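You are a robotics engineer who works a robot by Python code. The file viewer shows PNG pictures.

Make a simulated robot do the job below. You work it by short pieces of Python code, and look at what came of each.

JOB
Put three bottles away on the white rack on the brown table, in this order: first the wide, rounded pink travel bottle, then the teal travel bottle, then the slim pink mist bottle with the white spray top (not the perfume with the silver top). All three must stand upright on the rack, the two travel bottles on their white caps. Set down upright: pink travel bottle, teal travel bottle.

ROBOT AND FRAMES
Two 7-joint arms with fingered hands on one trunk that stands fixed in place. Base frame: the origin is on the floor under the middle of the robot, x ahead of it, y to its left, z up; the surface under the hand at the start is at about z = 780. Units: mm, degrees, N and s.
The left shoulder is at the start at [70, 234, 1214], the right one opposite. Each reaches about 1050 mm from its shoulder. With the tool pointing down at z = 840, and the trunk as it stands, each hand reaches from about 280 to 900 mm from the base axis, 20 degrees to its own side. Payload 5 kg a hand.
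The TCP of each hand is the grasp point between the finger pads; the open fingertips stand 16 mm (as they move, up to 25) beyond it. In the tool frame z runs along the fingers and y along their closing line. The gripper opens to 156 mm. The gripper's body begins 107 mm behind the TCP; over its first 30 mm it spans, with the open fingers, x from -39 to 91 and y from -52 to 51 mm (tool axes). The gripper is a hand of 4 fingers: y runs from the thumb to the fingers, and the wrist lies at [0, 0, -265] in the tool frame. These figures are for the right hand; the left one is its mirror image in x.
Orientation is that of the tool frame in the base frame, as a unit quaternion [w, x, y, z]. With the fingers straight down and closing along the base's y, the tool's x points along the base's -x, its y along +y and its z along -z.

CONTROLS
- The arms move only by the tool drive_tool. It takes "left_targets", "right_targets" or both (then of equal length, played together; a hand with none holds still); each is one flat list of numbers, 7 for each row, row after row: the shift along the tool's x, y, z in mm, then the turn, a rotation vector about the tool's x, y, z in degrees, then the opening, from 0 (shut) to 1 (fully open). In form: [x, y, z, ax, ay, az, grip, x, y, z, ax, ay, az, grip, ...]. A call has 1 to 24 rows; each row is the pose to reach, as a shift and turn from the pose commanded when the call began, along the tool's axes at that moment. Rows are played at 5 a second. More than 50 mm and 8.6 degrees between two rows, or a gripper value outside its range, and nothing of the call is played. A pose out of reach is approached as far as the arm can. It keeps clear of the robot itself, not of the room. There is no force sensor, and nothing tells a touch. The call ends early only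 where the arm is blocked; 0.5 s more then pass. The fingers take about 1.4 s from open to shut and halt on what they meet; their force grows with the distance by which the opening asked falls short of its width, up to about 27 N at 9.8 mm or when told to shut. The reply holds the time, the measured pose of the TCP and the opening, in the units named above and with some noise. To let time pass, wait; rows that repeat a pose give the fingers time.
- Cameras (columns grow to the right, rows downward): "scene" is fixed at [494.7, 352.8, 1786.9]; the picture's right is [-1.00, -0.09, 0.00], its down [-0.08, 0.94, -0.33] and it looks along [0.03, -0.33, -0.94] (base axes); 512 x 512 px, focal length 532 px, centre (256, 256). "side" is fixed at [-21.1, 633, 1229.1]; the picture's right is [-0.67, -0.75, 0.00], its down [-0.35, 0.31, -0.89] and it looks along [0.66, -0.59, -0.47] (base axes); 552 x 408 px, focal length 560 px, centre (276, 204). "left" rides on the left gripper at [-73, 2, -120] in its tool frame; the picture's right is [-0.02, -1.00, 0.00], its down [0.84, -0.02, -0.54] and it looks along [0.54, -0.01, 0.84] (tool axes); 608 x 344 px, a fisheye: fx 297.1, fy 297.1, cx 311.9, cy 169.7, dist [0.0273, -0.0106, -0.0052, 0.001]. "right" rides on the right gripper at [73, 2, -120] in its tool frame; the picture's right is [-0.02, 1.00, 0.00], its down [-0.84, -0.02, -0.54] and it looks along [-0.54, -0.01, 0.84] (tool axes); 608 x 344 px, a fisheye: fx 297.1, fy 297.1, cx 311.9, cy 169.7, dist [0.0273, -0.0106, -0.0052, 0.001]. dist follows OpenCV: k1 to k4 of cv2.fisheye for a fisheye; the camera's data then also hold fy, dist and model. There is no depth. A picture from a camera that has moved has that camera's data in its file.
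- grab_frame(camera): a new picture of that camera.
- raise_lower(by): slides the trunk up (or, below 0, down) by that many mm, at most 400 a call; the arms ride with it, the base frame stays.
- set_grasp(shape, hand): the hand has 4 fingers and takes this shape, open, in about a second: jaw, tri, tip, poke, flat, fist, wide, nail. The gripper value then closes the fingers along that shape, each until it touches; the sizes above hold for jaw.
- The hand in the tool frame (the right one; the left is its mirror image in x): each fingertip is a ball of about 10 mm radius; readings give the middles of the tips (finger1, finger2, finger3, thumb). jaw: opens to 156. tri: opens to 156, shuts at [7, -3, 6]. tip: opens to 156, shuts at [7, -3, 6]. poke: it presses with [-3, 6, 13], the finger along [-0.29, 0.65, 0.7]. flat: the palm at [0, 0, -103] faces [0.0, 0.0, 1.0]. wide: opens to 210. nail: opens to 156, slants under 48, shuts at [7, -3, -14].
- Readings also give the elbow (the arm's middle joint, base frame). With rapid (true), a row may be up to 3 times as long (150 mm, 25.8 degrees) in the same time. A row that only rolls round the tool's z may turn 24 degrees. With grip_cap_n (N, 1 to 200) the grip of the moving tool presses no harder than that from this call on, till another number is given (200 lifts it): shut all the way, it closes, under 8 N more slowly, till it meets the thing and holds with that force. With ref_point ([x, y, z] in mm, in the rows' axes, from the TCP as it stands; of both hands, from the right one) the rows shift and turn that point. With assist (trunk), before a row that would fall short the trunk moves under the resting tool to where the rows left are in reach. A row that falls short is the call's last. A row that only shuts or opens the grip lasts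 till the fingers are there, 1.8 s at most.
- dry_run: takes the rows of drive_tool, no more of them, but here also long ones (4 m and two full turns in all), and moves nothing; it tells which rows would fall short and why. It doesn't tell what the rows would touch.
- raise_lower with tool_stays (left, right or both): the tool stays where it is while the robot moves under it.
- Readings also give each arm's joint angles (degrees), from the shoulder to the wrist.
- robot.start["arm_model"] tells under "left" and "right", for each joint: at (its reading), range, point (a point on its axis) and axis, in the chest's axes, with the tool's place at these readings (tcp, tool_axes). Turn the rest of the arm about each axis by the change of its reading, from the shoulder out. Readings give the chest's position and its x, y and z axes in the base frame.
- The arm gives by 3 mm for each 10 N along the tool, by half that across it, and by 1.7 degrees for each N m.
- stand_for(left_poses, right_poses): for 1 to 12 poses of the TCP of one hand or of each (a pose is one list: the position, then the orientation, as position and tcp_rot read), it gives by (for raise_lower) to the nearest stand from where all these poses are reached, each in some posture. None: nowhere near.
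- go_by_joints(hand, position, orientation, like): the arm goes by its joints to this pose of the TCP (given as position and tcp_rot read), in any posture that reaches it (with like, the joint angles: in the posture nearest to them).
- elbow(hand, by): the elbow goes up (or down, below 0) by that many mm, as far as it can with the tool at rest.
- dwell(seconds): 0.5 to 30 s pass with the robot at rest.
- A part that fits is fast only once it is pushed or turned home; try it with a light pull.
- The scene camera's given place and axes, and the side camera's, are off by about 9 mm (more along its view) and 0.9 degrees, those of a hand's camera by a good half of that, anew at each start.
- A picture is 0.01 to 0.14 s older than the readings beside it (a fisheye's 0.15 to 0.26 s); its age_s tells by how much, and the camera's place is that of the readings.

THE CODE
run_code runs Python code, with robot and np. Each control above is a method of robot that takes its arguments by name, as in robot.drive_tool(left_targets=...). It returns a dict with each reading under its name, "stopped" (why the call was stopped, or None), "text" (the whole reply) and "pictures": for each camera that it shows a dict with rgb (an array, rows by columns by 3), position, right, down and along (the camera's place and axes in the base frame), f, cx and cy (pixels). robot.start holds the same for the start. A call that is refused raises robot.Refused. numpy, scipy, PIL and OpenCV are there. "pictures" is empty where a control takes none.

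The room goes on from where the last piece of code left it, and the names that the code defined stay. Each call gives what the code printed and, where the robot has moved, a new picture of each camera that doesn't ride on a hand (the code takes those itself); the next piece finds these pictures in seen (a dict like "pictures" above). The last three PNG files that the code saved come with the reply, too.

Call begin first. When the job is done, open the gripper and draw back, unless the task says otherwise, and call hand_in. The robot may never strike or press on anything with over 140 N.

Request:
begin()

```text
The code runs in /workdir/runs/start0.
t: 0.0
left_position: [633.0, 382.7, 1104.8]
left_tcp_rot: [0.0, 0.0, 1.0, 0.0]
left_grip_width: 155.9
left_shape: jaw
left_fingertips: [[-21.5, 88.2, 5.8], [21.8, 88.0, 5.8], [22.3, -88.3, 6.3], [-22.4, -87.5, 6.3]]
left_joint angles: [79.2, 59.2, -53.8, 79.3, -101.3, 115.2, -74.2]
left_elbow: [271.4, 522.5, 1196.0]
right_position: [636.4, -101.7, 1094.0]
right_tcp_rot: [0.001, -0.001, 1.0, 0.001]
right_grip_width: 155.8
right_shape: jaw
right_fingertips: [[22.7, 86.8, 6.0], [-22.4, 87.5, 6.1], [-22.3, -86.8, 6.2], [22.3, -87.0, 6.2]]
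right_joint angles: [82.7, 32.3, -60.1, 80.4, -101.3, 114.3, 134.0]
right_elbow: [386.9, -394.8, 1193.3]
trunk travel left (down, up): [-600.0, 340.0]
chest position: [1.4, -0.3, 1214.1]
chest axes: [[1.0, 0.0004, -0.0002], [-0.0004, 1.0, -0.0001], [0.0002, 0.0001, 1.0]]
at 0 s; pictures: scene, side
```

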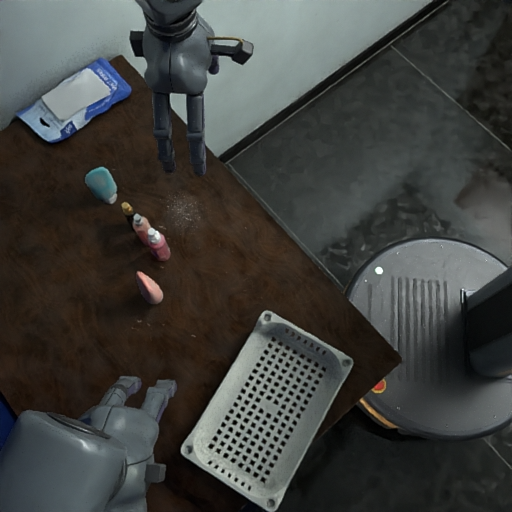

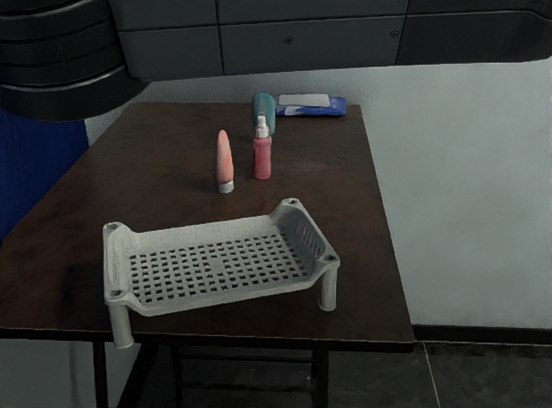

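```python
from PIL import Image
import cv2, json
print(robot.start.keys())
print(robot.start['arm_model'])
def save(p,name,scale=2,crop=None):
    im=Image.fromarray(p['rgb'] if isinstance(p,dict) else p)
    if crop: im=im.crop(crop)
    im=im.resize((int(im.width*scale),int(im.height*scale)),Image.LANCZOS); im.save(name)
for k,v in robot.start['pictures'].items(): print(k,{a:b for a,b in v.items() if a!='rgb'})
L=robot.grab_frame(camera='left');R=robot.grab_frame(camera='right')
print(L['text']); print({a:b for a,b in L['pictures']['left'].items() if a!='rgb'})
save(L['pictures']['left'],'l.png');save(R['pictures']['right'],'r.png')
save(robot.start['pictures']['scene'],'s.png',5,(60,150,240,330))
```

```text
dict_keys(['stopped', 'text', 't', 'left_position', 'left_tcp_rot', 'left_grip_width', 'left_shape', 'left_fingertips', 'left_joint angles', 'left_elbow', 'right_position', 'right_tcp_rot', 'right_grip_width', 'right_shape', 'right_fingertips', 'right_joint angles', 'right_elbow', 'trunk travel left (down, up)', 'chest position', 'chest axes', 'pictures', 'arm_model'])
{'left': {'at': [79.23, 59.2, -53.79, 79.32, -101.31, 115.16, -74.16], 'range': [[-66.0, 170.0], [-23.0, 147.0], [-147.0, 147.0], [2.0, 144.0], [-164.0, 164.0], [-115.0, 115.0], [-172.0, 172.0]], 'point': [[69.8, 156.9, 0.1], [69.8, 233.5, 0.1], [122.8, 324.0, -10.0], [272.5, 521.8, -18.6], [401.7, 518.6, 33.1], [633.4, 382.4, 155.3], [633.4, 382.4, 100.3]], 'axis': [[0.0, -1.0, -0.0001], [0.1867, -0.0001, 0.9824], [-0.503, -0.859, 0.0955], [0.3479, -0.3024, -0.8875], [-0.8707, 0.2468, -0.4254], [0.2727, 0.9621, 0.0001], [-0.0003, 0.0, 1.0]], 'slides': [False, False, False, False, False, False, False], 'tcp': [633.4, 382.4, -109.3], 'tool_axes': [[-1.0, -0.0003, -0.0003], [-0.0003, 1.0, 0.0], [0.0003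, 0.0, -1.0]]}, 'right': {'at': [82.68, 32.32, -60.06, 80.41, -101.32, 114.32, 133.97], 'range': [[-66.0, 170.0], [-23.0, 147.0], [-147.0, 147.0], [2.0, 144.0], [-164.0, 164.0], [-115.0, 115.0], [-172.0, 172.0]], 'point': [[69.8, -157.1, 0.1], [69.8, -233.7, 0.1], [158.1, -290.1, -11.3], [381.5, -397.6, -23.4], [494.4, -333.3, 26.5], [635.6, -102.6, 144.9], [635.6, -102.6, 89.9]], 'axis': [[0.0, -1.0, -0.0001], [-0.1272, 0.0001, -0.9919], [0.8382, -0.5347, -0.1075], [-0.1545, -0.4218, 0.8934], [0.6555, 0.6329, 0.4121], [-0.6946, 0.7194, -0.0001], [0.0002, 0.0001, -1.0]], 'slides': [False, False, False, False, False, False, False], 'tcp': [635.7, -102.6, -119.7], 'tool_axes': [[-1.0, -0.0005, -0.0002], [-0.0005, 1.0, 0.0001], [0.0002, 0.0001, -1.0]]}}
scene {'position': array([ 494.7,  352.8, 1786.9]), 'right': array([-0.996 , -0.0891,  0.    ]), 'down': array([-0.084 ,  0.9388, -0.334 ]), 'along': array([ 0.0298, -0.3327, -0.9426]), 'f': 531.5, 'cx': 256.0, 'cy': 256.0, 'age_s': 0.09}
right {'position': array([ 563.8, -101. , 1214.2]), 'right': array([2.340e-02, 9.997e-01, 1.000e-04]), 'down': array([ 0.8396, -0.0197,  0.5428]), 'along': array([ 0.5427, -0.0126, -0.8398]), 'f': 297.1, 'cx': 311.9, 'cy': 169.7, 'fy': 297.1, 'dist': array([ 0.0273, -0.0106, -0.0052,  0.001 ]), 'model': 'fisheye', 'age_s': 0.218}
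left {'position': array([ 706.8,  385.6, 1226.3]), 'right': array([ 2.440e-02, -9.997e-01, -8.000e-04]), 'down': array([-0.8386, -0.0209,  0.5443]), 'along': array([-0.5441, -0.0126, -0.8389]), 'f': 297.1, 'cx': 311.9, 'cy': 169.7, 'fy': 297.1, 'dist': array([ 0.0273, -0.0106, -0.0052,  0.001 ]), 'model': 'fisheye', 'age_s': 0.176}
side {'position': array([ -21.1,  633. , 1229.1]), 'right': array([-0.6651, -0.7467,  0.    ]), 'down': array([-0.3477,  0.3097, -0.885 ]), 'along': array([ 0.6609, -0.5886, -0.4656]), 'f': 560.5, 'cx': 276.0, 'cy': 204.0, 'age_s': 0.096}
taken
{'position': array([ 706.8,  385.6, 1226.3]), 'right': array([ 2.440e-02, -9.997e-01, -8.000e-04]), 'down': array([-0.8386, -0.0209,  0.5443]), 'along': array([-0.5441, -0.0126, -0.8389]), 'f': 297.1, 'cx': 311.9, 'cy': 169.7, 'fy': 297.1, 'dist': array([ 0.0273, -0.0106, -0.0052,  0.001 ]), 'model': 'fisheye', 'age_s': 0.176}
at 0 s; pictures: l.png, r.png, s.png
```

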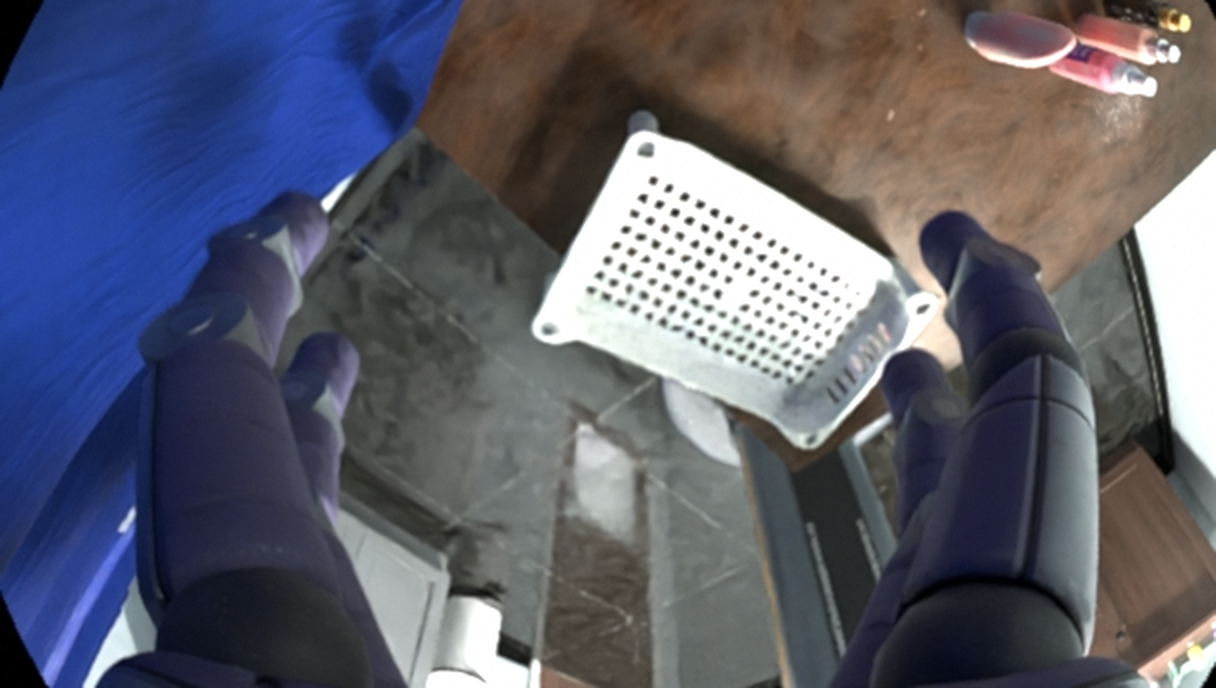

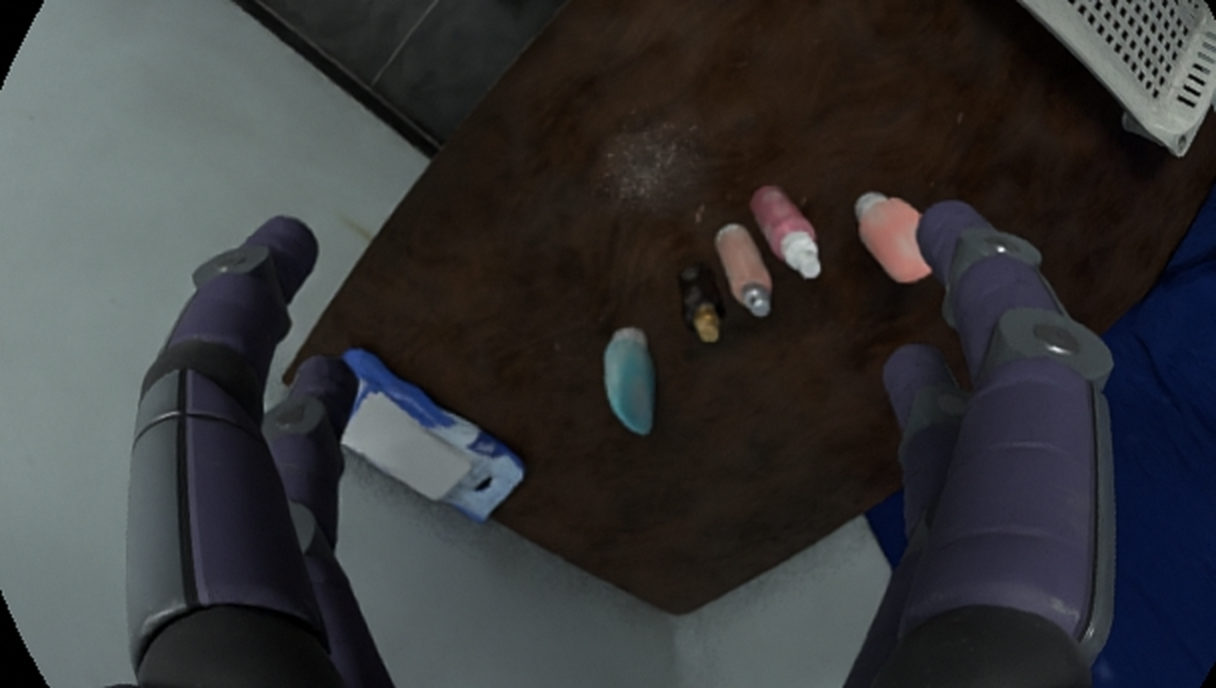

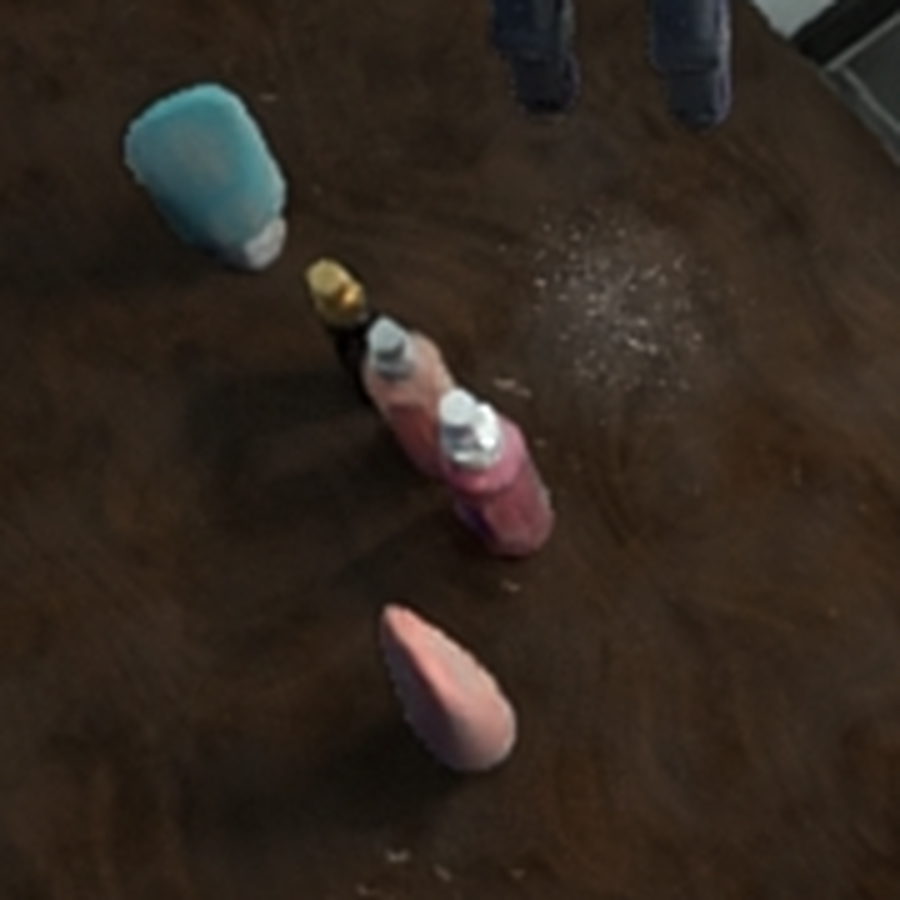

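```python
from scipy.spatial.transform import Rotation as Rot
def ray(p,u,v):
    x=(u-p['cx'])/p['f']; y=(v-p['cy'])/p.get('fy',p['f'])
    if p.get('model')=='fisheye':
        td=np.hypot(x,y); k=p['dist']; t=td
        for _ in range(20):
            t=td/(1+k[0]*t**2+k[1]*t**4+k[2]*t**6+k[3]*t**8)
        d=np.array([x/td*np.sin(t),y/td*np.sin(t),np.cos(t)]) if td>1e-9 else np.array([0,0,1.])
    else: d=np.array([x,y,1.])
    w=d[0]*p['right']+d[1]*p['down']+d[2]*p['along']
    return np.array(p['position'],float),w/np.linalg.norm(w)
def proj(p,P):
    P=np.atleast_2d(np.array(P,float))-p['position']
    x,y,z=P@p['right'],P@p['down'],P@p['along']
    if p.get('model')=='fisheye':
        r=np.hypot(x,y)+1e-12;t=np.arctan2(r,z);k=p['dist']
        td=t*(1+k[0]*t**2+k[1]*t**4+k[2]*t**6+k[3]*t**8)
        o=np.c_[p['cx']+p['f']*td*x/r,p['cy']+p['fy']*td*y/r]
    else: o=np.c_[p['cx']+p['f']*x/z,p['cy']+p['f']*y/z]
    return o
def onz(p,u,v,z):
    o,d=ray(p,u,v); return o+d*(z-o[2])/d[2]
def tri(obs):
    A=np.zeros((3,3));b=np.zeros(3);rs=[ray(*o) for o in obs]
    for o,d in rs:
        M=np.eye(3)-np.outer(d,d);A+=M;b+=M@o
    P=np.linalg.solve(A,b)
    return P.round(1),[round(float(np.linalg.norm(np.cross(P-o,d))),1) for o,d in rs]
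from PIL import ImageDraw
def zoom(p,name,crop,s=6,pts=None,grid=10,gamma=1.0):
    a=p['rgb']
    if gamma!=1: a=(255*(a/255.)**gamma).astype(np.uint8)
    im=Image.fromarray(a).crop(crop); im=im.resize((im.width*s,im.height*s),Image.BICUBIC); d=ImageDraw.Draw(im)
    if grid:
        for u in range((crop[0]//grid+1)*grid,crop[2],grid):
            X=(u-crop[0]+.5)*s; d.line([X,0,X,8],fill='yellow'); d.text((X+2,8),str(u),fill='yellow')
        for v in range((crop[1]//grid+1)*grid,crop[3],grid):
            Y=(v-crop[1]+.5)*s; d.line([0,Y,8,Y],fill='yellow'); d.text((10,Y-4),str(v),fill='yellow')
    if pts is not None:
        for u,v in pts:
            X=(u-crop[0]+.5)*s;Y=(v-crop[1]+.5)*s; d.ellipse([X-2,Y-2,X+2,Y+2],fill='lime')
    im.save(name)
S0=robot.start['pictures']['scene'];D0=robot.start['pictures']['side'];L0=L['pictures']['left'];R0=R['pictures']['right']
zoom(D0,'a.png',(90,80,360,360),4,grid=20,gamma=.8)
zoom(R0,'b.png',(280,70,490,230),6,gamma=.8)
zoom(S0,'c.png',(170,300,370,512),5,gamma=.8)
```

```text
at 0 s; pictures: a.png, b.png, c.png
```

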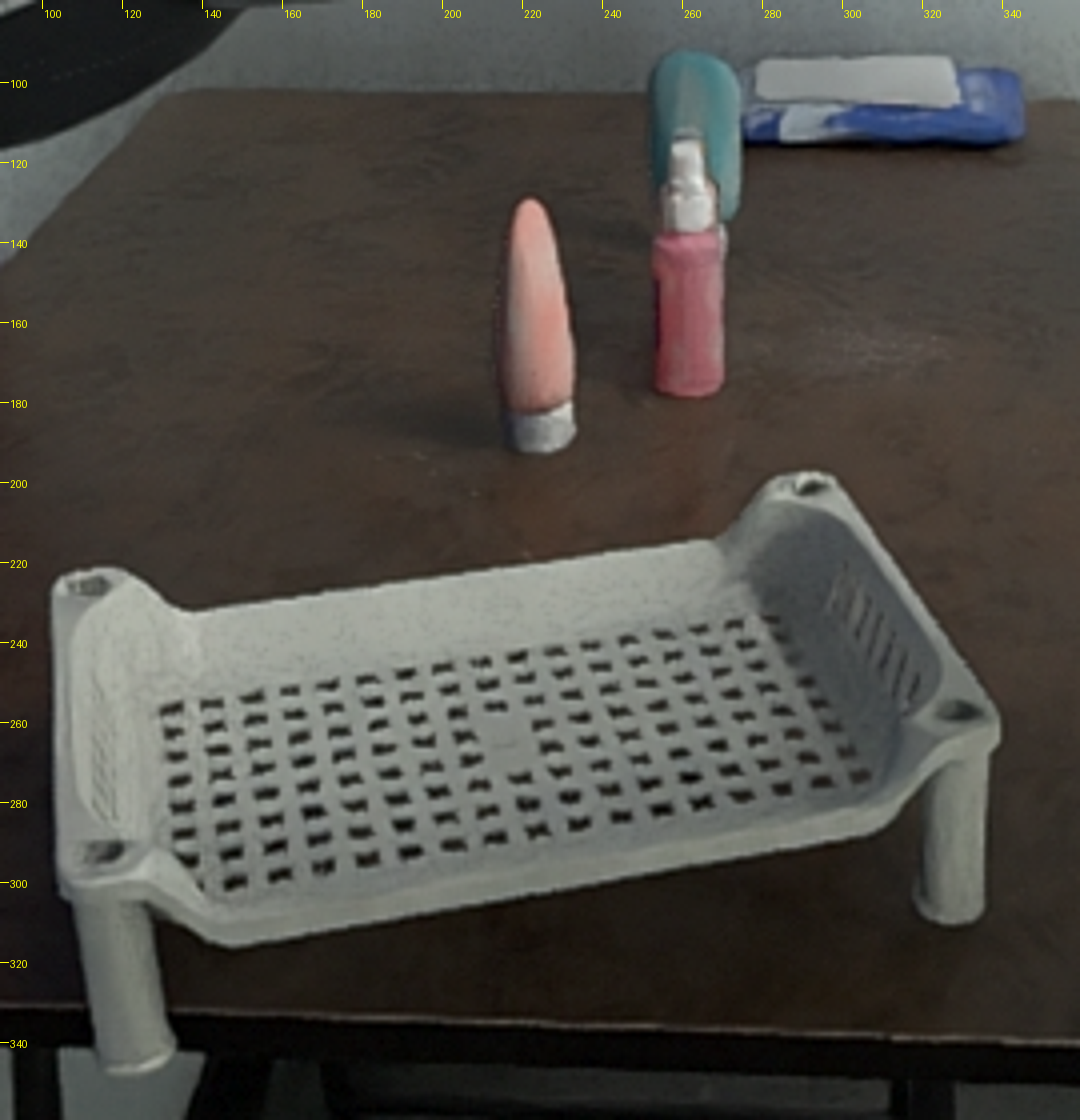

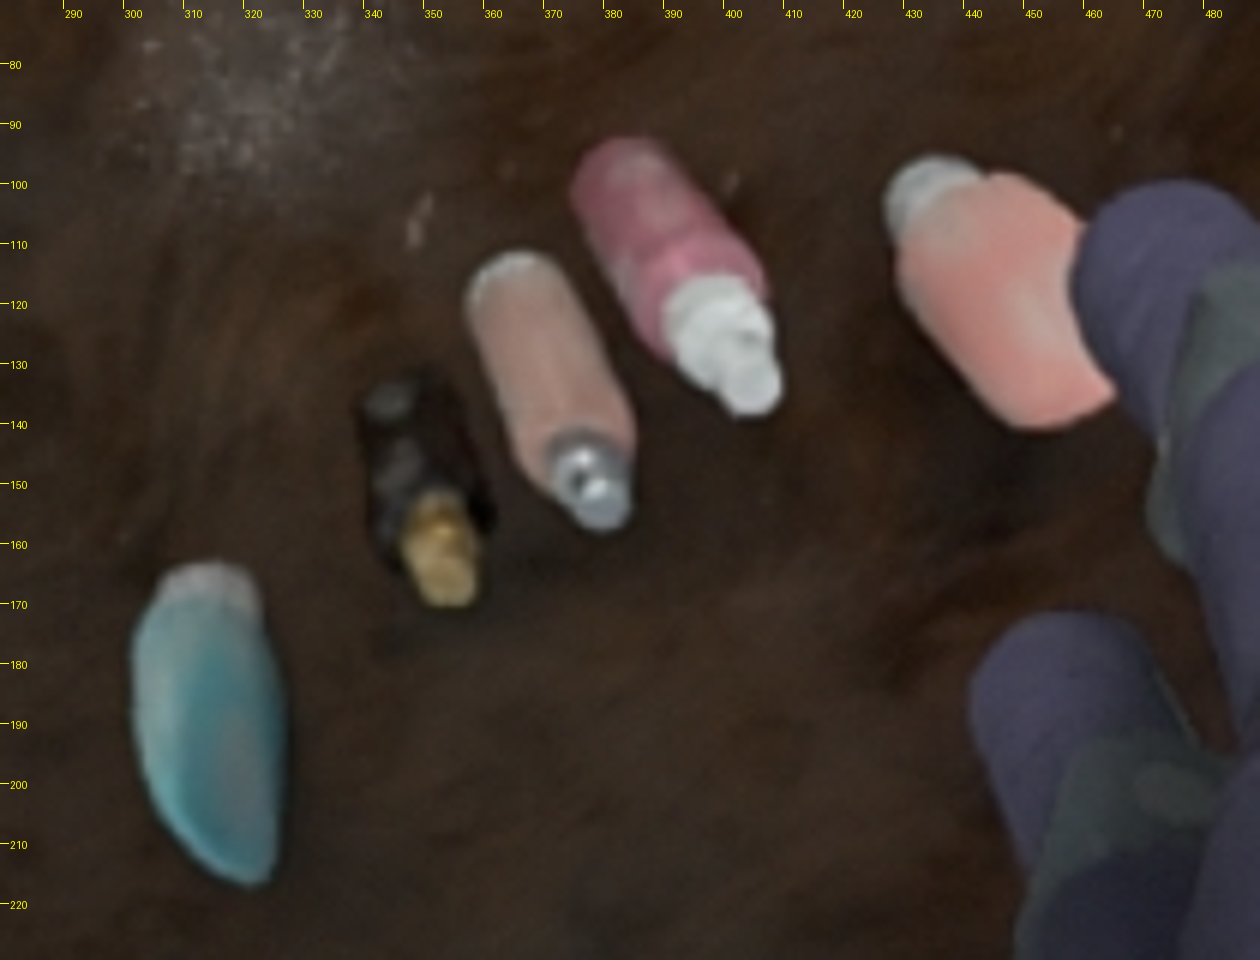

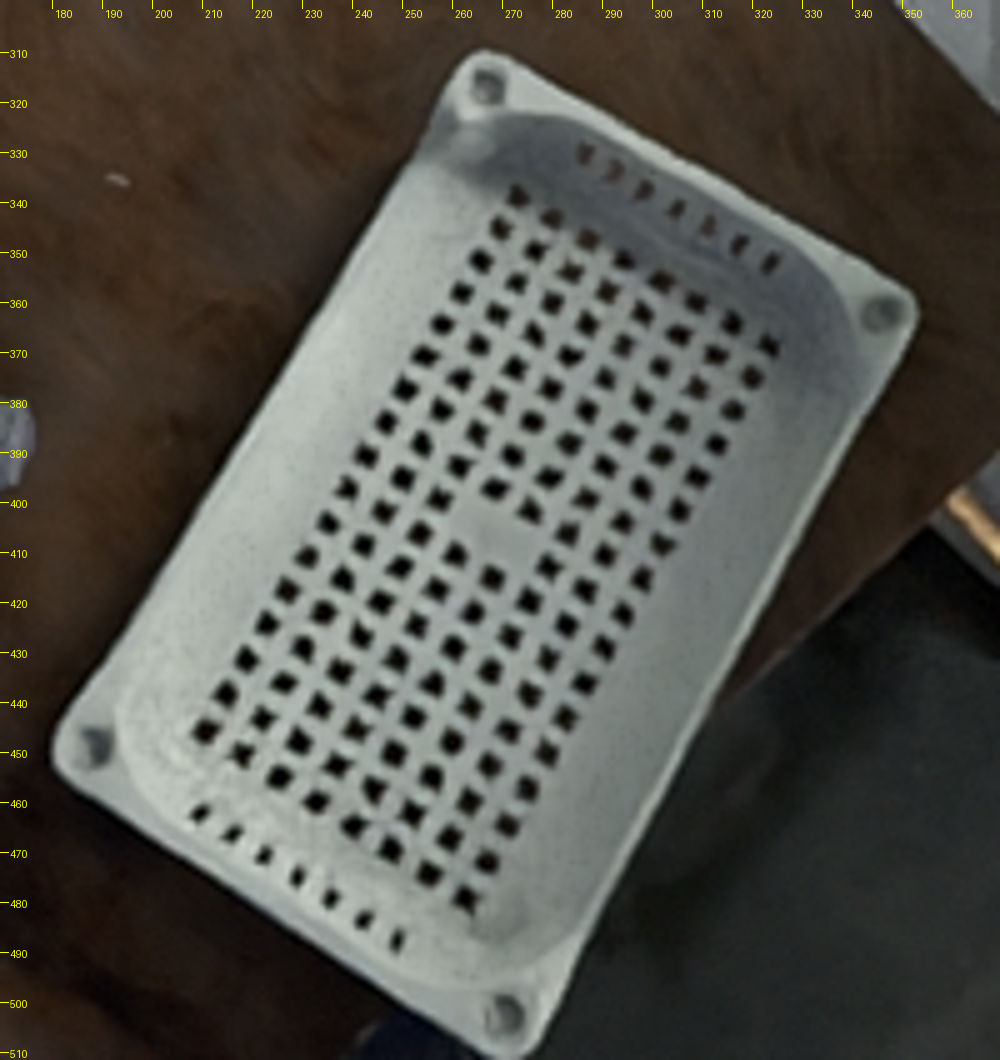

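```python
# rack corner holes: A scene(267,316.5) side(291.5,200.5) left(461,154.5); B scene(345.5,362) side(329,257) left(405.5,219.5); C scene(270,502.5) side(115,292) left(273.5,164.5); D scene(188,449), side(111.5,225.5), left(322.5,74)
for n,s,d,l in [('A',(267,316.5),(291.5,200.5),(461,154.5)),('B',(345.5,362),(329,257),(405.5,219.5)),('C',(270,502.5),(115,292),(273.5,164.5)),('D',(188,449),(111.5,225.5),(322.5,74)),('mid',(268.3,406.3),(216.5,265),(364,146))]:
    print(n,tri([(S0,*s),(D0,*d),(L0,*l)]),tri([(S0,*s),(D0,*d)]),tri([(S0,*s),(L0,*l)]))
print('mist top',tri([(S0,151.3,231.3),(D0,261,115.5),(R0,404.3,133.5),(L0,575,43.5)]))
print('perf top',tri([(S0,137,217.3),(R0,379.5,153),(L0,587,26.5)]))
print('gold top',tri([(S0,125,205),(R0,354,165.5),(L0,592,11)]))
print('teal top',tri([(S0,94,171),(R0,316,212),(D0,262,93)]))
print('pink top',tri([(S0,142.5,279),(R0,457,137),(D0,222,130)]))
for n,p,u,v in [('pink',D0,225,188.5),('mist',D0,262,175),('pink',R0,436,104),('mist',R0,384,101),('perf',R0,366,120),('teal',R0,314,171),('mist',S0,162,254),('teal',S0,110,197),('legB',D0,327,306),('legC',D0,123,342),('edge',D0,100,331),('edge',D0,350,338)]:
    print(n,onz(p,u,v,780).round())
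zoom(L0,'a.png',(250,0,608,240),4,gamma=1.5,grid=20)
```

```text
A (array([497. , 141. , 855.5]), [5.1, 3.2, 6.3]) (array([495.9, 139.5, 859.5]), [2.5, 2.5]) (array([492.6, 135.2, 839.2]), [2.9, 2.9])
B (array([358.1, 207.9, 854.6]), [7.0, 4.3, 6.9]) (array([355.2, 208.5, 861.9]), [3.5, 3.5]) (array([348.2, 202.9, 834.7]), [1.6, 1.6])
C (array([468.8, 436.1, 855.6]), [4.5, 3.7, 4.7]) (array([464.3, 436.2, 861.6]), [1.3, 1.3]) (array([464.1, 439.3, 839.7]), [0.1, 0.1])
D (array([607.9, 368.8, 855.5]), [2.5, 2.7, 3.1]) (array([604.8, 368.8, 858.5]), [1.2, 1.2]) (array([607.3, 369.9, 842. ]), [0.3, 0.3])
mid (array([482.7, 291.1, 817.7]), [4.9, 4.8, 8.4]) (array([479.3, 289. , 823.5]), [0.7, 0.7]) (array([477.4, 290.2, 795.7]), [3.7, 3.7])
mist top (array([715.8,  10.5, 897.1]), [2.0, 4.3, 4.0, 7.6])
perf top (array([748.1, -18.6, 886.1]), [2.3, 3.6, 4.8])
gold top (array([779.2, -48.6, 867.2]), [3.4, 2.9, 5.2])
teal top (array([ 844.3, -102.3,  892.5]), [3.1, 0.8, 2.6])
pink top (array([725. ,  91.5, 887.5]), [7.0, 5.7, 3.8])
pink [723.  94. 780.]
mist [723.   6. 780.]
pink [722.  97. 780.]
mist [719.   8. 780.]
perf [752. -19. 780.]
teal [ 847. -104.  780.]
mist [715.  10. 780.]
teal [ 842. -106.  780.]
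legB [364. 203. 780.]
legC [476. 430. 780.]
edge [512. 442. 780.]
edge [304. 226. 780.]
at 0 s; pictures: a.png
```

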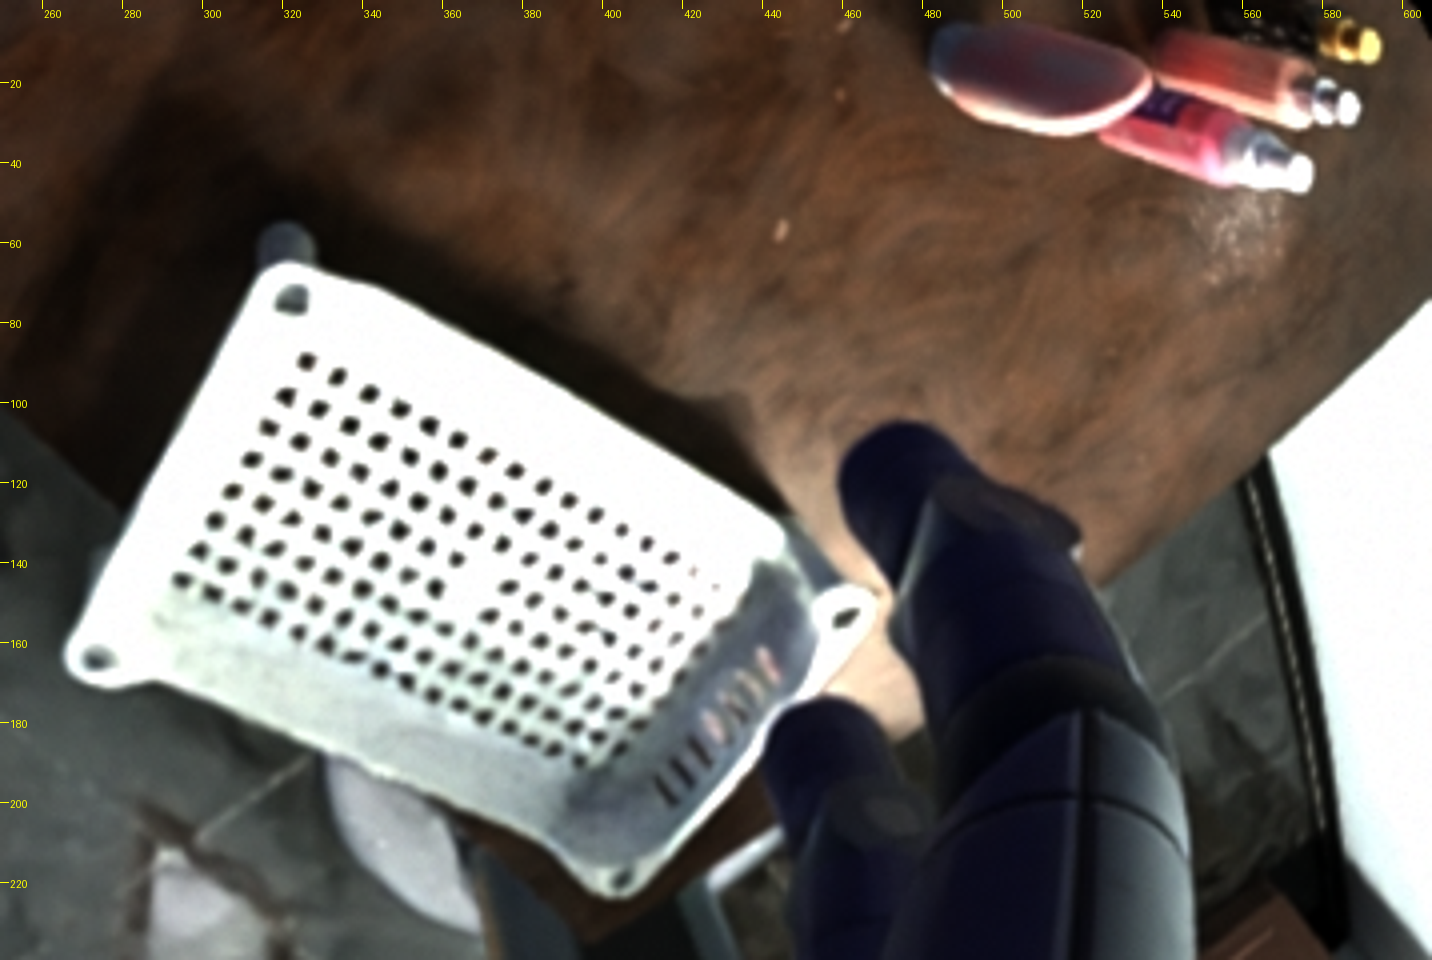

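```python
def q2R(q): return Rot.from_quat([q[1],q[2],q[3],q[0]])
def R2q(R):
    q=R.as_quat(); return [float(q[3]),float(q[0]),float(q[1]),float(q[2])]
last=robot.start
cmd={h:dict(p=np.array(last[h+'_position'],float),R=q2R(last[h+'_tcp_rot']),g=1.0) for h in('left','right')}
def sync(h,r=None):
    r=r or last
    cmd[h]['p']=np.array(r[h+'_position'],float);cmd[h]['R']=q2R(r[h+'_tcp_rot'])
def toolR(az,tilt,roll=0):
    # tool z: tilted from straight down toward azimuth az; tool y horizontal (roll=0): y = left of azimuth
    return Rot.from_euler('z',az,degrees=True)*Rot.from_euler('y',-tilt,degrees=True)*q2R([0,0,1,0])*Rot.from_euler('z',roll,degrees=True)
def rows_for(h,p,R,g,step,astep,ease=True,nmin=1):
    c=cmd[h]; d=c['R'].inv().apply(p-c['p']); rv=(c['R'].inv()*R).as_rotvec(degrees=True)
    k=1.5 if ease else 1
    n=max(nmin,int(np.ceil(k*np.linalg.norm(d)/step)),int(np.ceil(k*np.linalg.norm(rv)/astep)))
    s=np.arange(1,n+1)/n
    if ease: s=3*s**2-2*s**3
    return [(c['p']+(p-c['p'])*t,c['R']*Rot.from_rotvec(rv*t,degrees=True),c['g']+(g-c['g'])*t) for t in s]
def rel(h,poses):
    c=cmd[h];o=[]
    for p,R,g in poses:
        o+=list(c['R'].inv().apply(p-c['p']))+list((c['R'].inv()*R).as_rotvec(degrees=True))+[float(np.clip(g,0,1))]
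    return [float(x) for x in o]
def report(h,r):
    e=np.array(r[h+'_position'])-cmd[h]['p']; a=(q2R(r[h+'_tcp_rot'])*cmd[h]['R'].inv()).as_rotvec(degrees=True)
    print(h,'t',r['t'],'pos',r[h+'_position'],'err',e.round(1),a.round(1),'w',r[h+'_grip_width'],'J',r[h+'_joint angles'],'elb',r[h+'_elbow'],'stop',r['stopped'])
def move(h,p=None,R=None,g=None,step=40,astep=8,ease=True,nmin=1,quiet=False,**kw):
    global last
    c=cmd[h];p=c['p'].copy() if p is None else np.array(p,float);R=c['R'] if R is None else R;g=c['g'] if g is None else g
    P=rows_for(h,p,R,g,step,astep,ease,nmin)
    for i in range(0,len(P),24):
        ch=P[i:i+24]
        r=robot.drive_tool(**{h+'_targets':rel(h,ch)},**kw); last=r
        c['p'],c['R'],c['g']=ch[-1]
        if r['stopped'] or np.linalg.norm(np.array(r[h+'_position'])-c['p'])>8:
            print('!!',r['text']); report(h,r); sync(h,r); raise RuntimeError('stopped')
    if not quiet: report(h,r)
    return r
def dry(h,poses):
    r=robot.dry_run(**{h+'_targets':rel(h,[(np.array(p,float),R,cmd[h]['g']) for p,R in poses])}); print(r['text']); return r
views=[]
def snap(h,wait=0.5):
    global last
    if wait: last=robot.dwell(seconds=wait)
    r=robot.grab_frame(camera=h); p=dict(r['pictures'][h]); p['cam']=h
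    if h in('left','right'):
        p['tp']=np.array(last[h+'_position']);p['tR']=q2R(last[h+'_tcp_rot']);p['tips']=np.array(last[h+'_fingertips'])
    views.append(p); return p
for n,u,v,z in [('tab',120,55,780),('tab',402,360,780),('tab',0,132,780),('wall',228,155,0),('wall',445,0,0)]:
    print(n,onz(S0,u,v,z).round())
print(onz(R0,340,307,780),onz(R0,142,190,780))
for sh in ['tri','tip']:
    last=robot.set_grasp(shape=sh,hand='right'); print(sh,last['right_fingertips'])
    for g in (.5,.2):
        r=move('right',g=g,quiet=True); print(g,r['right_grip_width'],r['right_fingertips'])
    save(snap('right'),sh+'.png',1.5); cmd['right']['g']=.2
    r=move('right',g=1,quiet=True)
last=robot.set_grasp(shape='jaw',hand='right')
for g in (.5,.2):
    r=move('right',g=g,quiet=True); print(g,r['right_grip_width'],r['right_fingertips'])
save(snap('right'),'jaw.png',1.5)
print(r['text'], r['pictures'].keys())
```

```text
tab [ 885. -467.  780.]
tab [235. 180. 780.]
tab [1111. -240.  780.]
wall [ 694. -677.    0.]
wall [ -154. -1514.     0.]
[1296.34395109  -40.67466946  780.        ] [ 885.63785333 -455.86794992  780.        ]
tri [[22.7, 86.8, 6.0], [-22.4, 87.5, 6.1], [-22.3, -86.8, 6.2], [22.3, -87.0, 6.2]]
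0.5 76.6 [[22.4, 48.3, 7.0], [-22.0, 47.2, 7.4], [-22.3, -48.4, 7.1], [22.4, -48.0, 6.2]]
0.2 32.2 [[22.0, 25.5, 5.5], [-21.9, 24.9, 5.6], [-22.3, -24.8, 6.2], [22.2, -25.3, 5.7]]
tip [[22.1, 87.9, 5.9], [-22.3, 87.9, 5.5], [-22.3, -88.3, 6.1], [22.5, -88.6, 7.2]]
0.5 76.5 [[22.7, 47.7, 5.9], [-21.7, 48.0, 6.0], [-21.4, -46.6, 6.0], [22.3, -47.9, 6.0]]
0.2 31.3 [[22.1, 24.0, 5.8], [-21.8, 24.2, 6.0], [-22.7, -24.2, 6.2], [22.9, -23.4, 5.4]]
0.5 77.6 [[21.9, 48.0, 5.9], [-22.2, 47.5, 6.4], [-22.2, -47.8, 6.6], [22.0, -49.1, 5.9]]
0.2 28.8 [[22.5, 18.0, 3.7], [-21.9, 17.8, 4.1], [-22.4, -19.0, 3.4], [22.6, -21.2, 5.0]]
t: 17.2
left_position: [633.2, 382.8, 1104.5]
left_tcp_rot: [0.0, 0.0, 1.0, 0.0]
left_grip_width: 155.9
left_shape: jaw
left_fingertips: [[-21.5, 88.2, 5.8], [21.8, 88.0, 5.8], [22.3, -88.3, 6.3], [-22.4, -87.5, 6.3]]
left_joint angles: [79.2, 59.2, -53.8, 79.3, -101.3, 115.1, -74.2]
left_elbow: [271.4, 522.5, 1196.0]
right_position: [636.6, -101.9, 1093.8]
right_tcp_rot: [0.001, -0.001, 1.0, 0.001]
right_grip_width: 28.8
right_shape: jaw
right_fingertips: [[22.5, 18.0, 3.7], [-21.9, 17.8, 4.1], [-22.4, -19.0, 3.4], [22.6, -21.2, 5.0]]
right_joint angles: [82.7, 32.3, -60.1, 80.4, -101.3, 114.3, 133.9]
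right_elbow: [386.9, -394.8, 1193.3]
right joints allow a turn about the tool's z of: [30.0, -300.0]
trunk travel left (down, up): [-600.0, 340.0]
chest position: [1.4, -0.3, 1214.1]
chest axes: [[1.0, 0.0, -0.0002], [0.0, 1.0, -0.0001], [0.0002, 0.0001, 1.0]] dict_keys([])
at 18 s; pictures: scene, side, tri.png, tip.png, jaw.png
```

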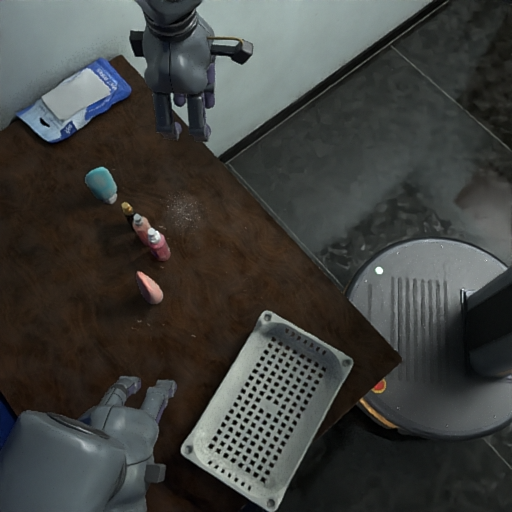

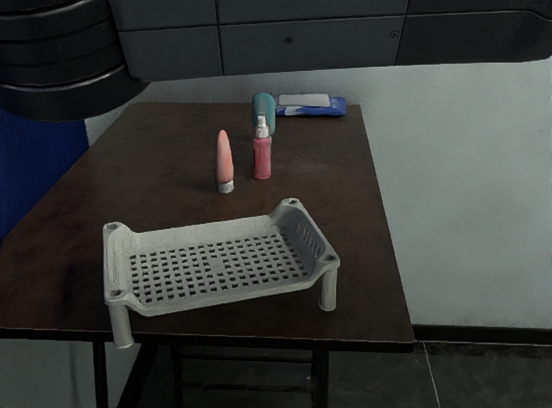

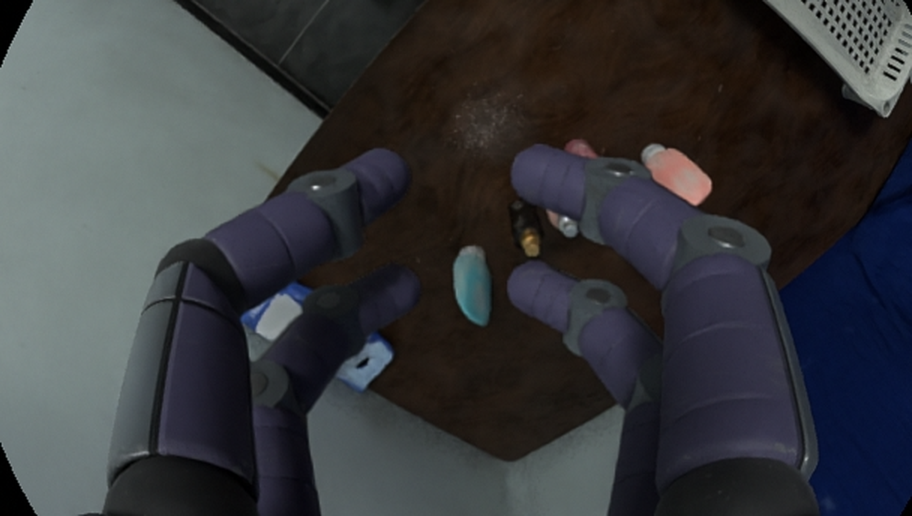

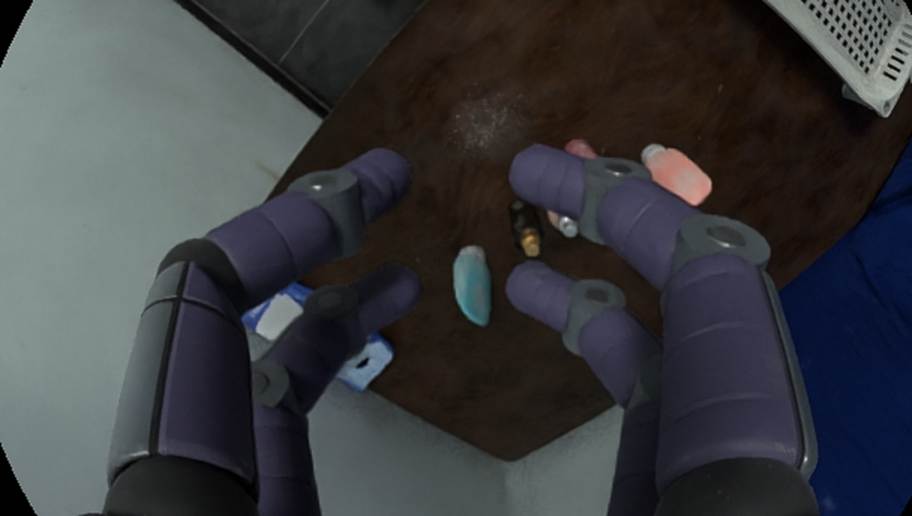

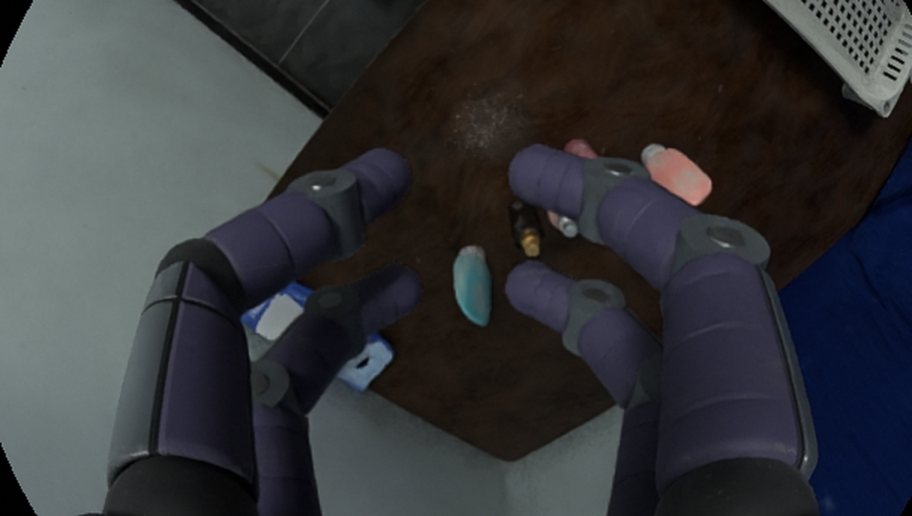

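```python
move('right',g=1,quiet=True)
dry('right',[((720,-230,950),toolR(45,20)),((620,-60,960),toolR(10,15)),((620,20,970),toolR(-5,10))])
move('right',(720,-230,950),toolR(45,20)); V1=snap('right'); save(V1,'a.png',2)
move('right',(620,-60,960),toolR(10,15)); V2=snap('right'); save(V2,'b.png',2)
move('right',(620,-90,940),toolR(45,20)); V3=snap('right'); save(V3,'c.png',2)
```

```text
every row is in reach
right fingertips at the last pose, as now bent (base frame): [[607.0, 107.0, 959.0], [650.0, 104.0, 967.0], [635.0, -70.0, 967.0], [591.0, -67.0, 960.0]]
right t 21.8 pos [718.7, -230.1, 950.0] err [-1.3 -0.1  0. ] [ 0.   0.2 -0.2] w 156.3 J [69.8, 54.4, -64.8, 82.5, -95.7, 78.1, 69.6] elb [287.8, -501.8, 1146.7] stop None
right t 24.3 pos [619.6, -60.0, 960.9] err [-0.4  0.   0.9] [-0.   0.1 -0.1] w 156.3 J [74.1, 40.4, -69.1, 100.0, -111.1, 91.7, 135.1] elb [347.4, -438.8, 1146.4] stop None
right t 26.7 pos [619.4, -91.6, 940.2] err [-0.6 -1.6  0.2] [-0.  -0.1 -0.1] w 156.3 J [68.3, 51.5, -67.0, 102.9, -103.0, 78.4, 93.1] elb [301.1, -488.5, 1134.4] stop None
at 27 s; pictures: scene, side, a.png, b.png, c.png
```

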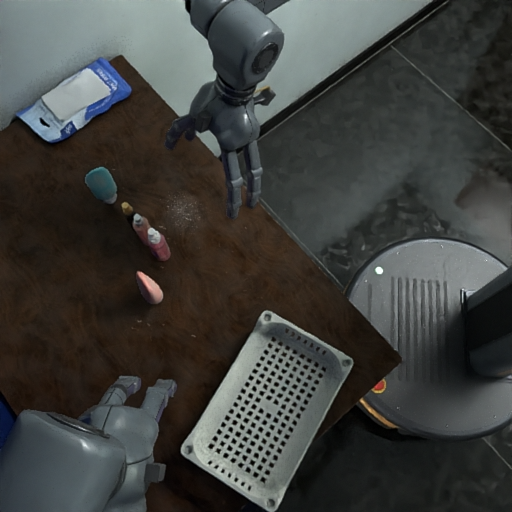

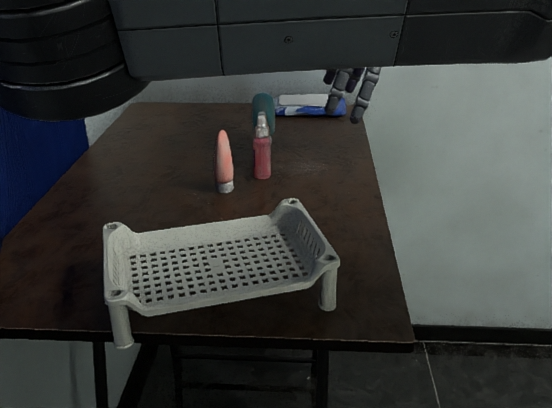

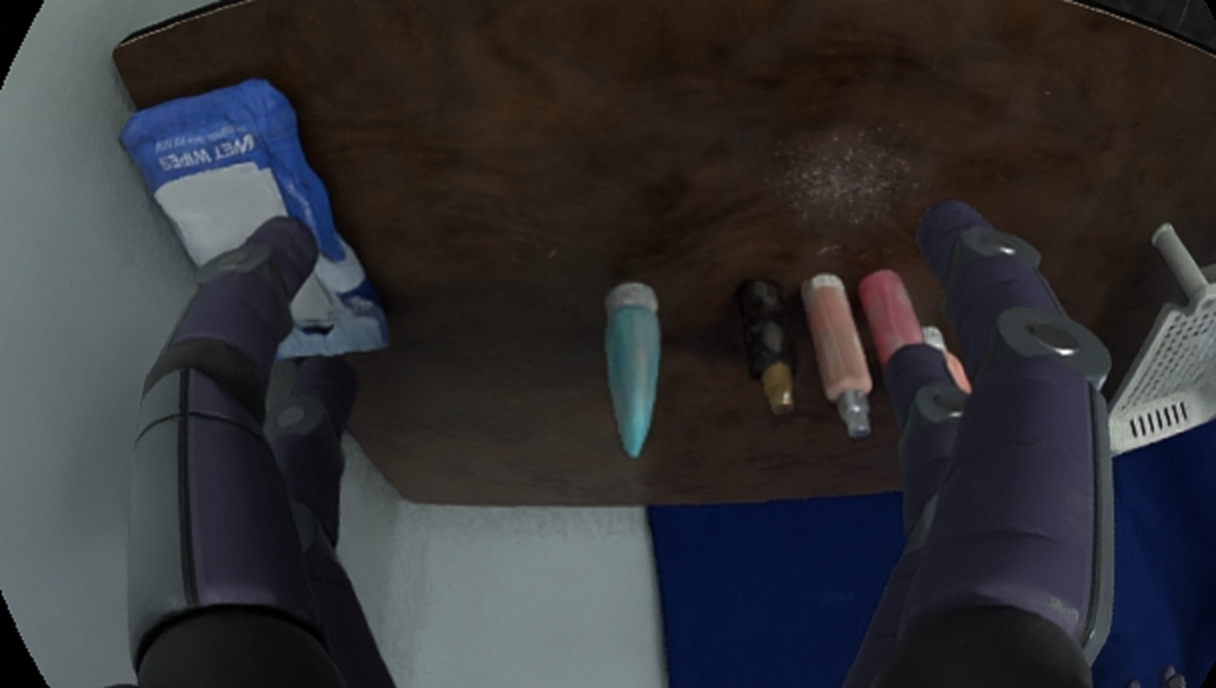

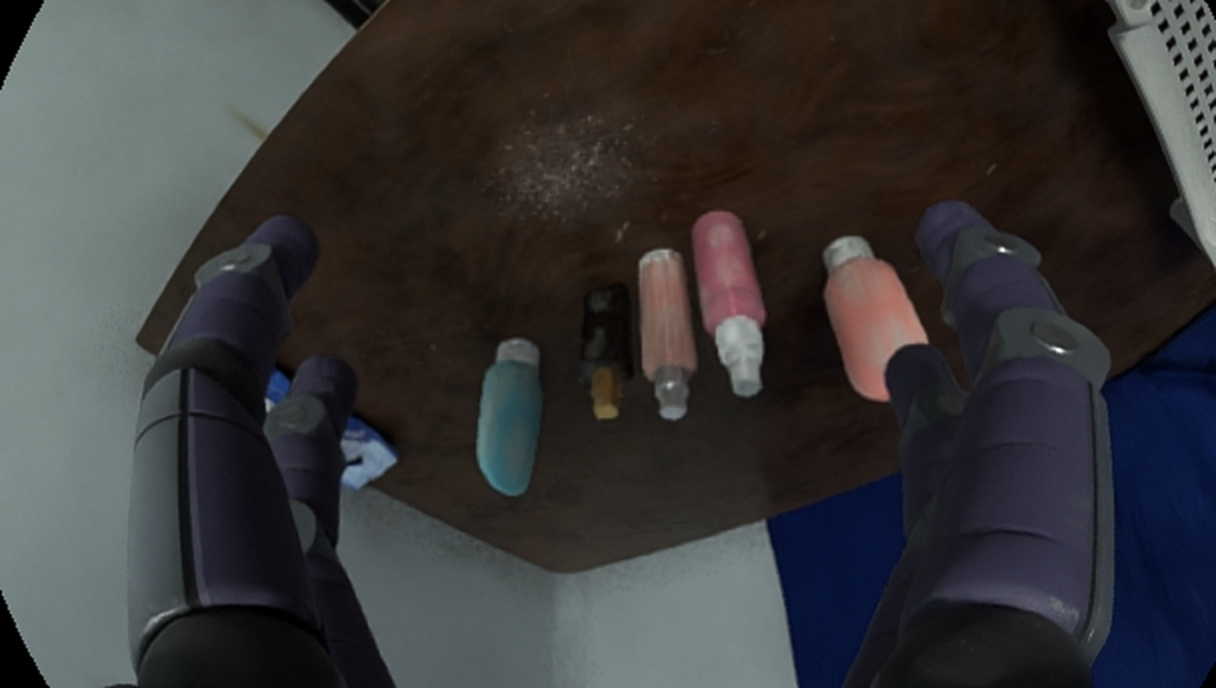

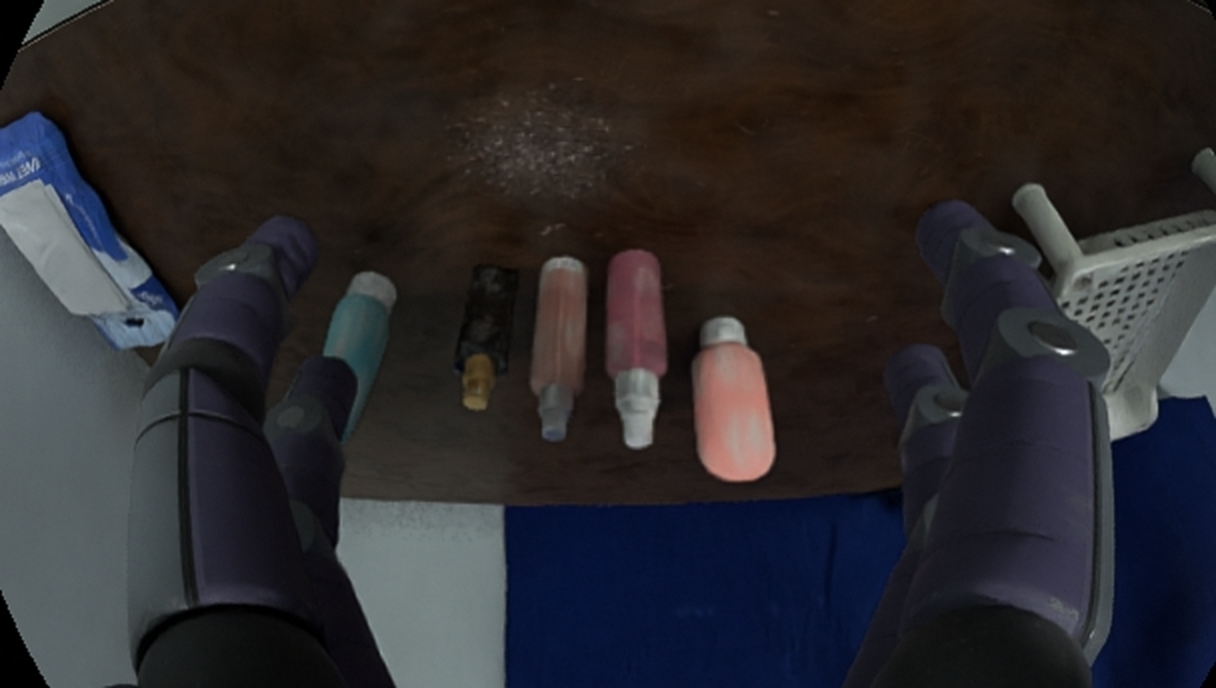

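```python
dry('right',[((680,-20,980),toolR(90,5)),((755,30,980),toolR(125,0)),((560,120,980),toolR(125,5)),((440,170,950),toolR(64,10))])
move('right',(680,-20,980),toolR(90,5)); V4=snap('right')
move('right',(750,50,970),toolR(125,0)); V5=snap('right'); save(V5,'a.png',2)
move('right',(550,170,950),toolR(120,5)); V6=snap('right'); save(V6,'b.png',2)
move('right',(440,190,940),toolR(64,8)); V7=snap('right'); save(V7,'c.png',2)
```

```text
every row is in reach
right fingertips at the last pose, as now bent (base frame): [[353.0, 189.0, 940.0], [372.0, 228.0, 947.0], [528.0, 151.0, 947.0], [509.0, 113.0, 939.0]]
right t 29.4 pos [679.9, -22.0, 980.0] err [-0.1 -2.   0. ] [-0.3  0.2  0.1] w 156.3 J [81.2, 25.0, -72.6, 70.4, -98.7, 96.9, 43.5] elb [401.5, -356.8, 1171.8] stop None
right t 31.7 pos [750.2, 50.5, 970.9] err [0.2 0.5 0.9] [-0.2  0.4 -0. ] w 156.3 J [87.1, 2.1, -77.1, 37.0, -101.9, 95.7, -0.8] elb [423.2, -212.7, 1199.5] stop None
right t 34.4 pos [550.9, 168.9, 951.3] err [ 0.9 -1.1  1.3] [-0.4 -0.  -0.2] w 156.3 J [79.9, 7.3, -77.5, 74.6, -98.9, 95.3, 35.9] elb [419.3, -247.7, 1159.8] stop None
right t 37.3 pos [438.6, 189.3, 939.5] err [-1.4 -0.7 -0.5] [-0.1  0.2 -0.4] w 156.3 J [74.3, 9.7, -76.7, 96.4, -107.1, 94.4, 109.3] elb [412.3, -261.0, 1126.8] stop None
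at 38 s; pictures: scene, side, a.png, b.png, c.png
```

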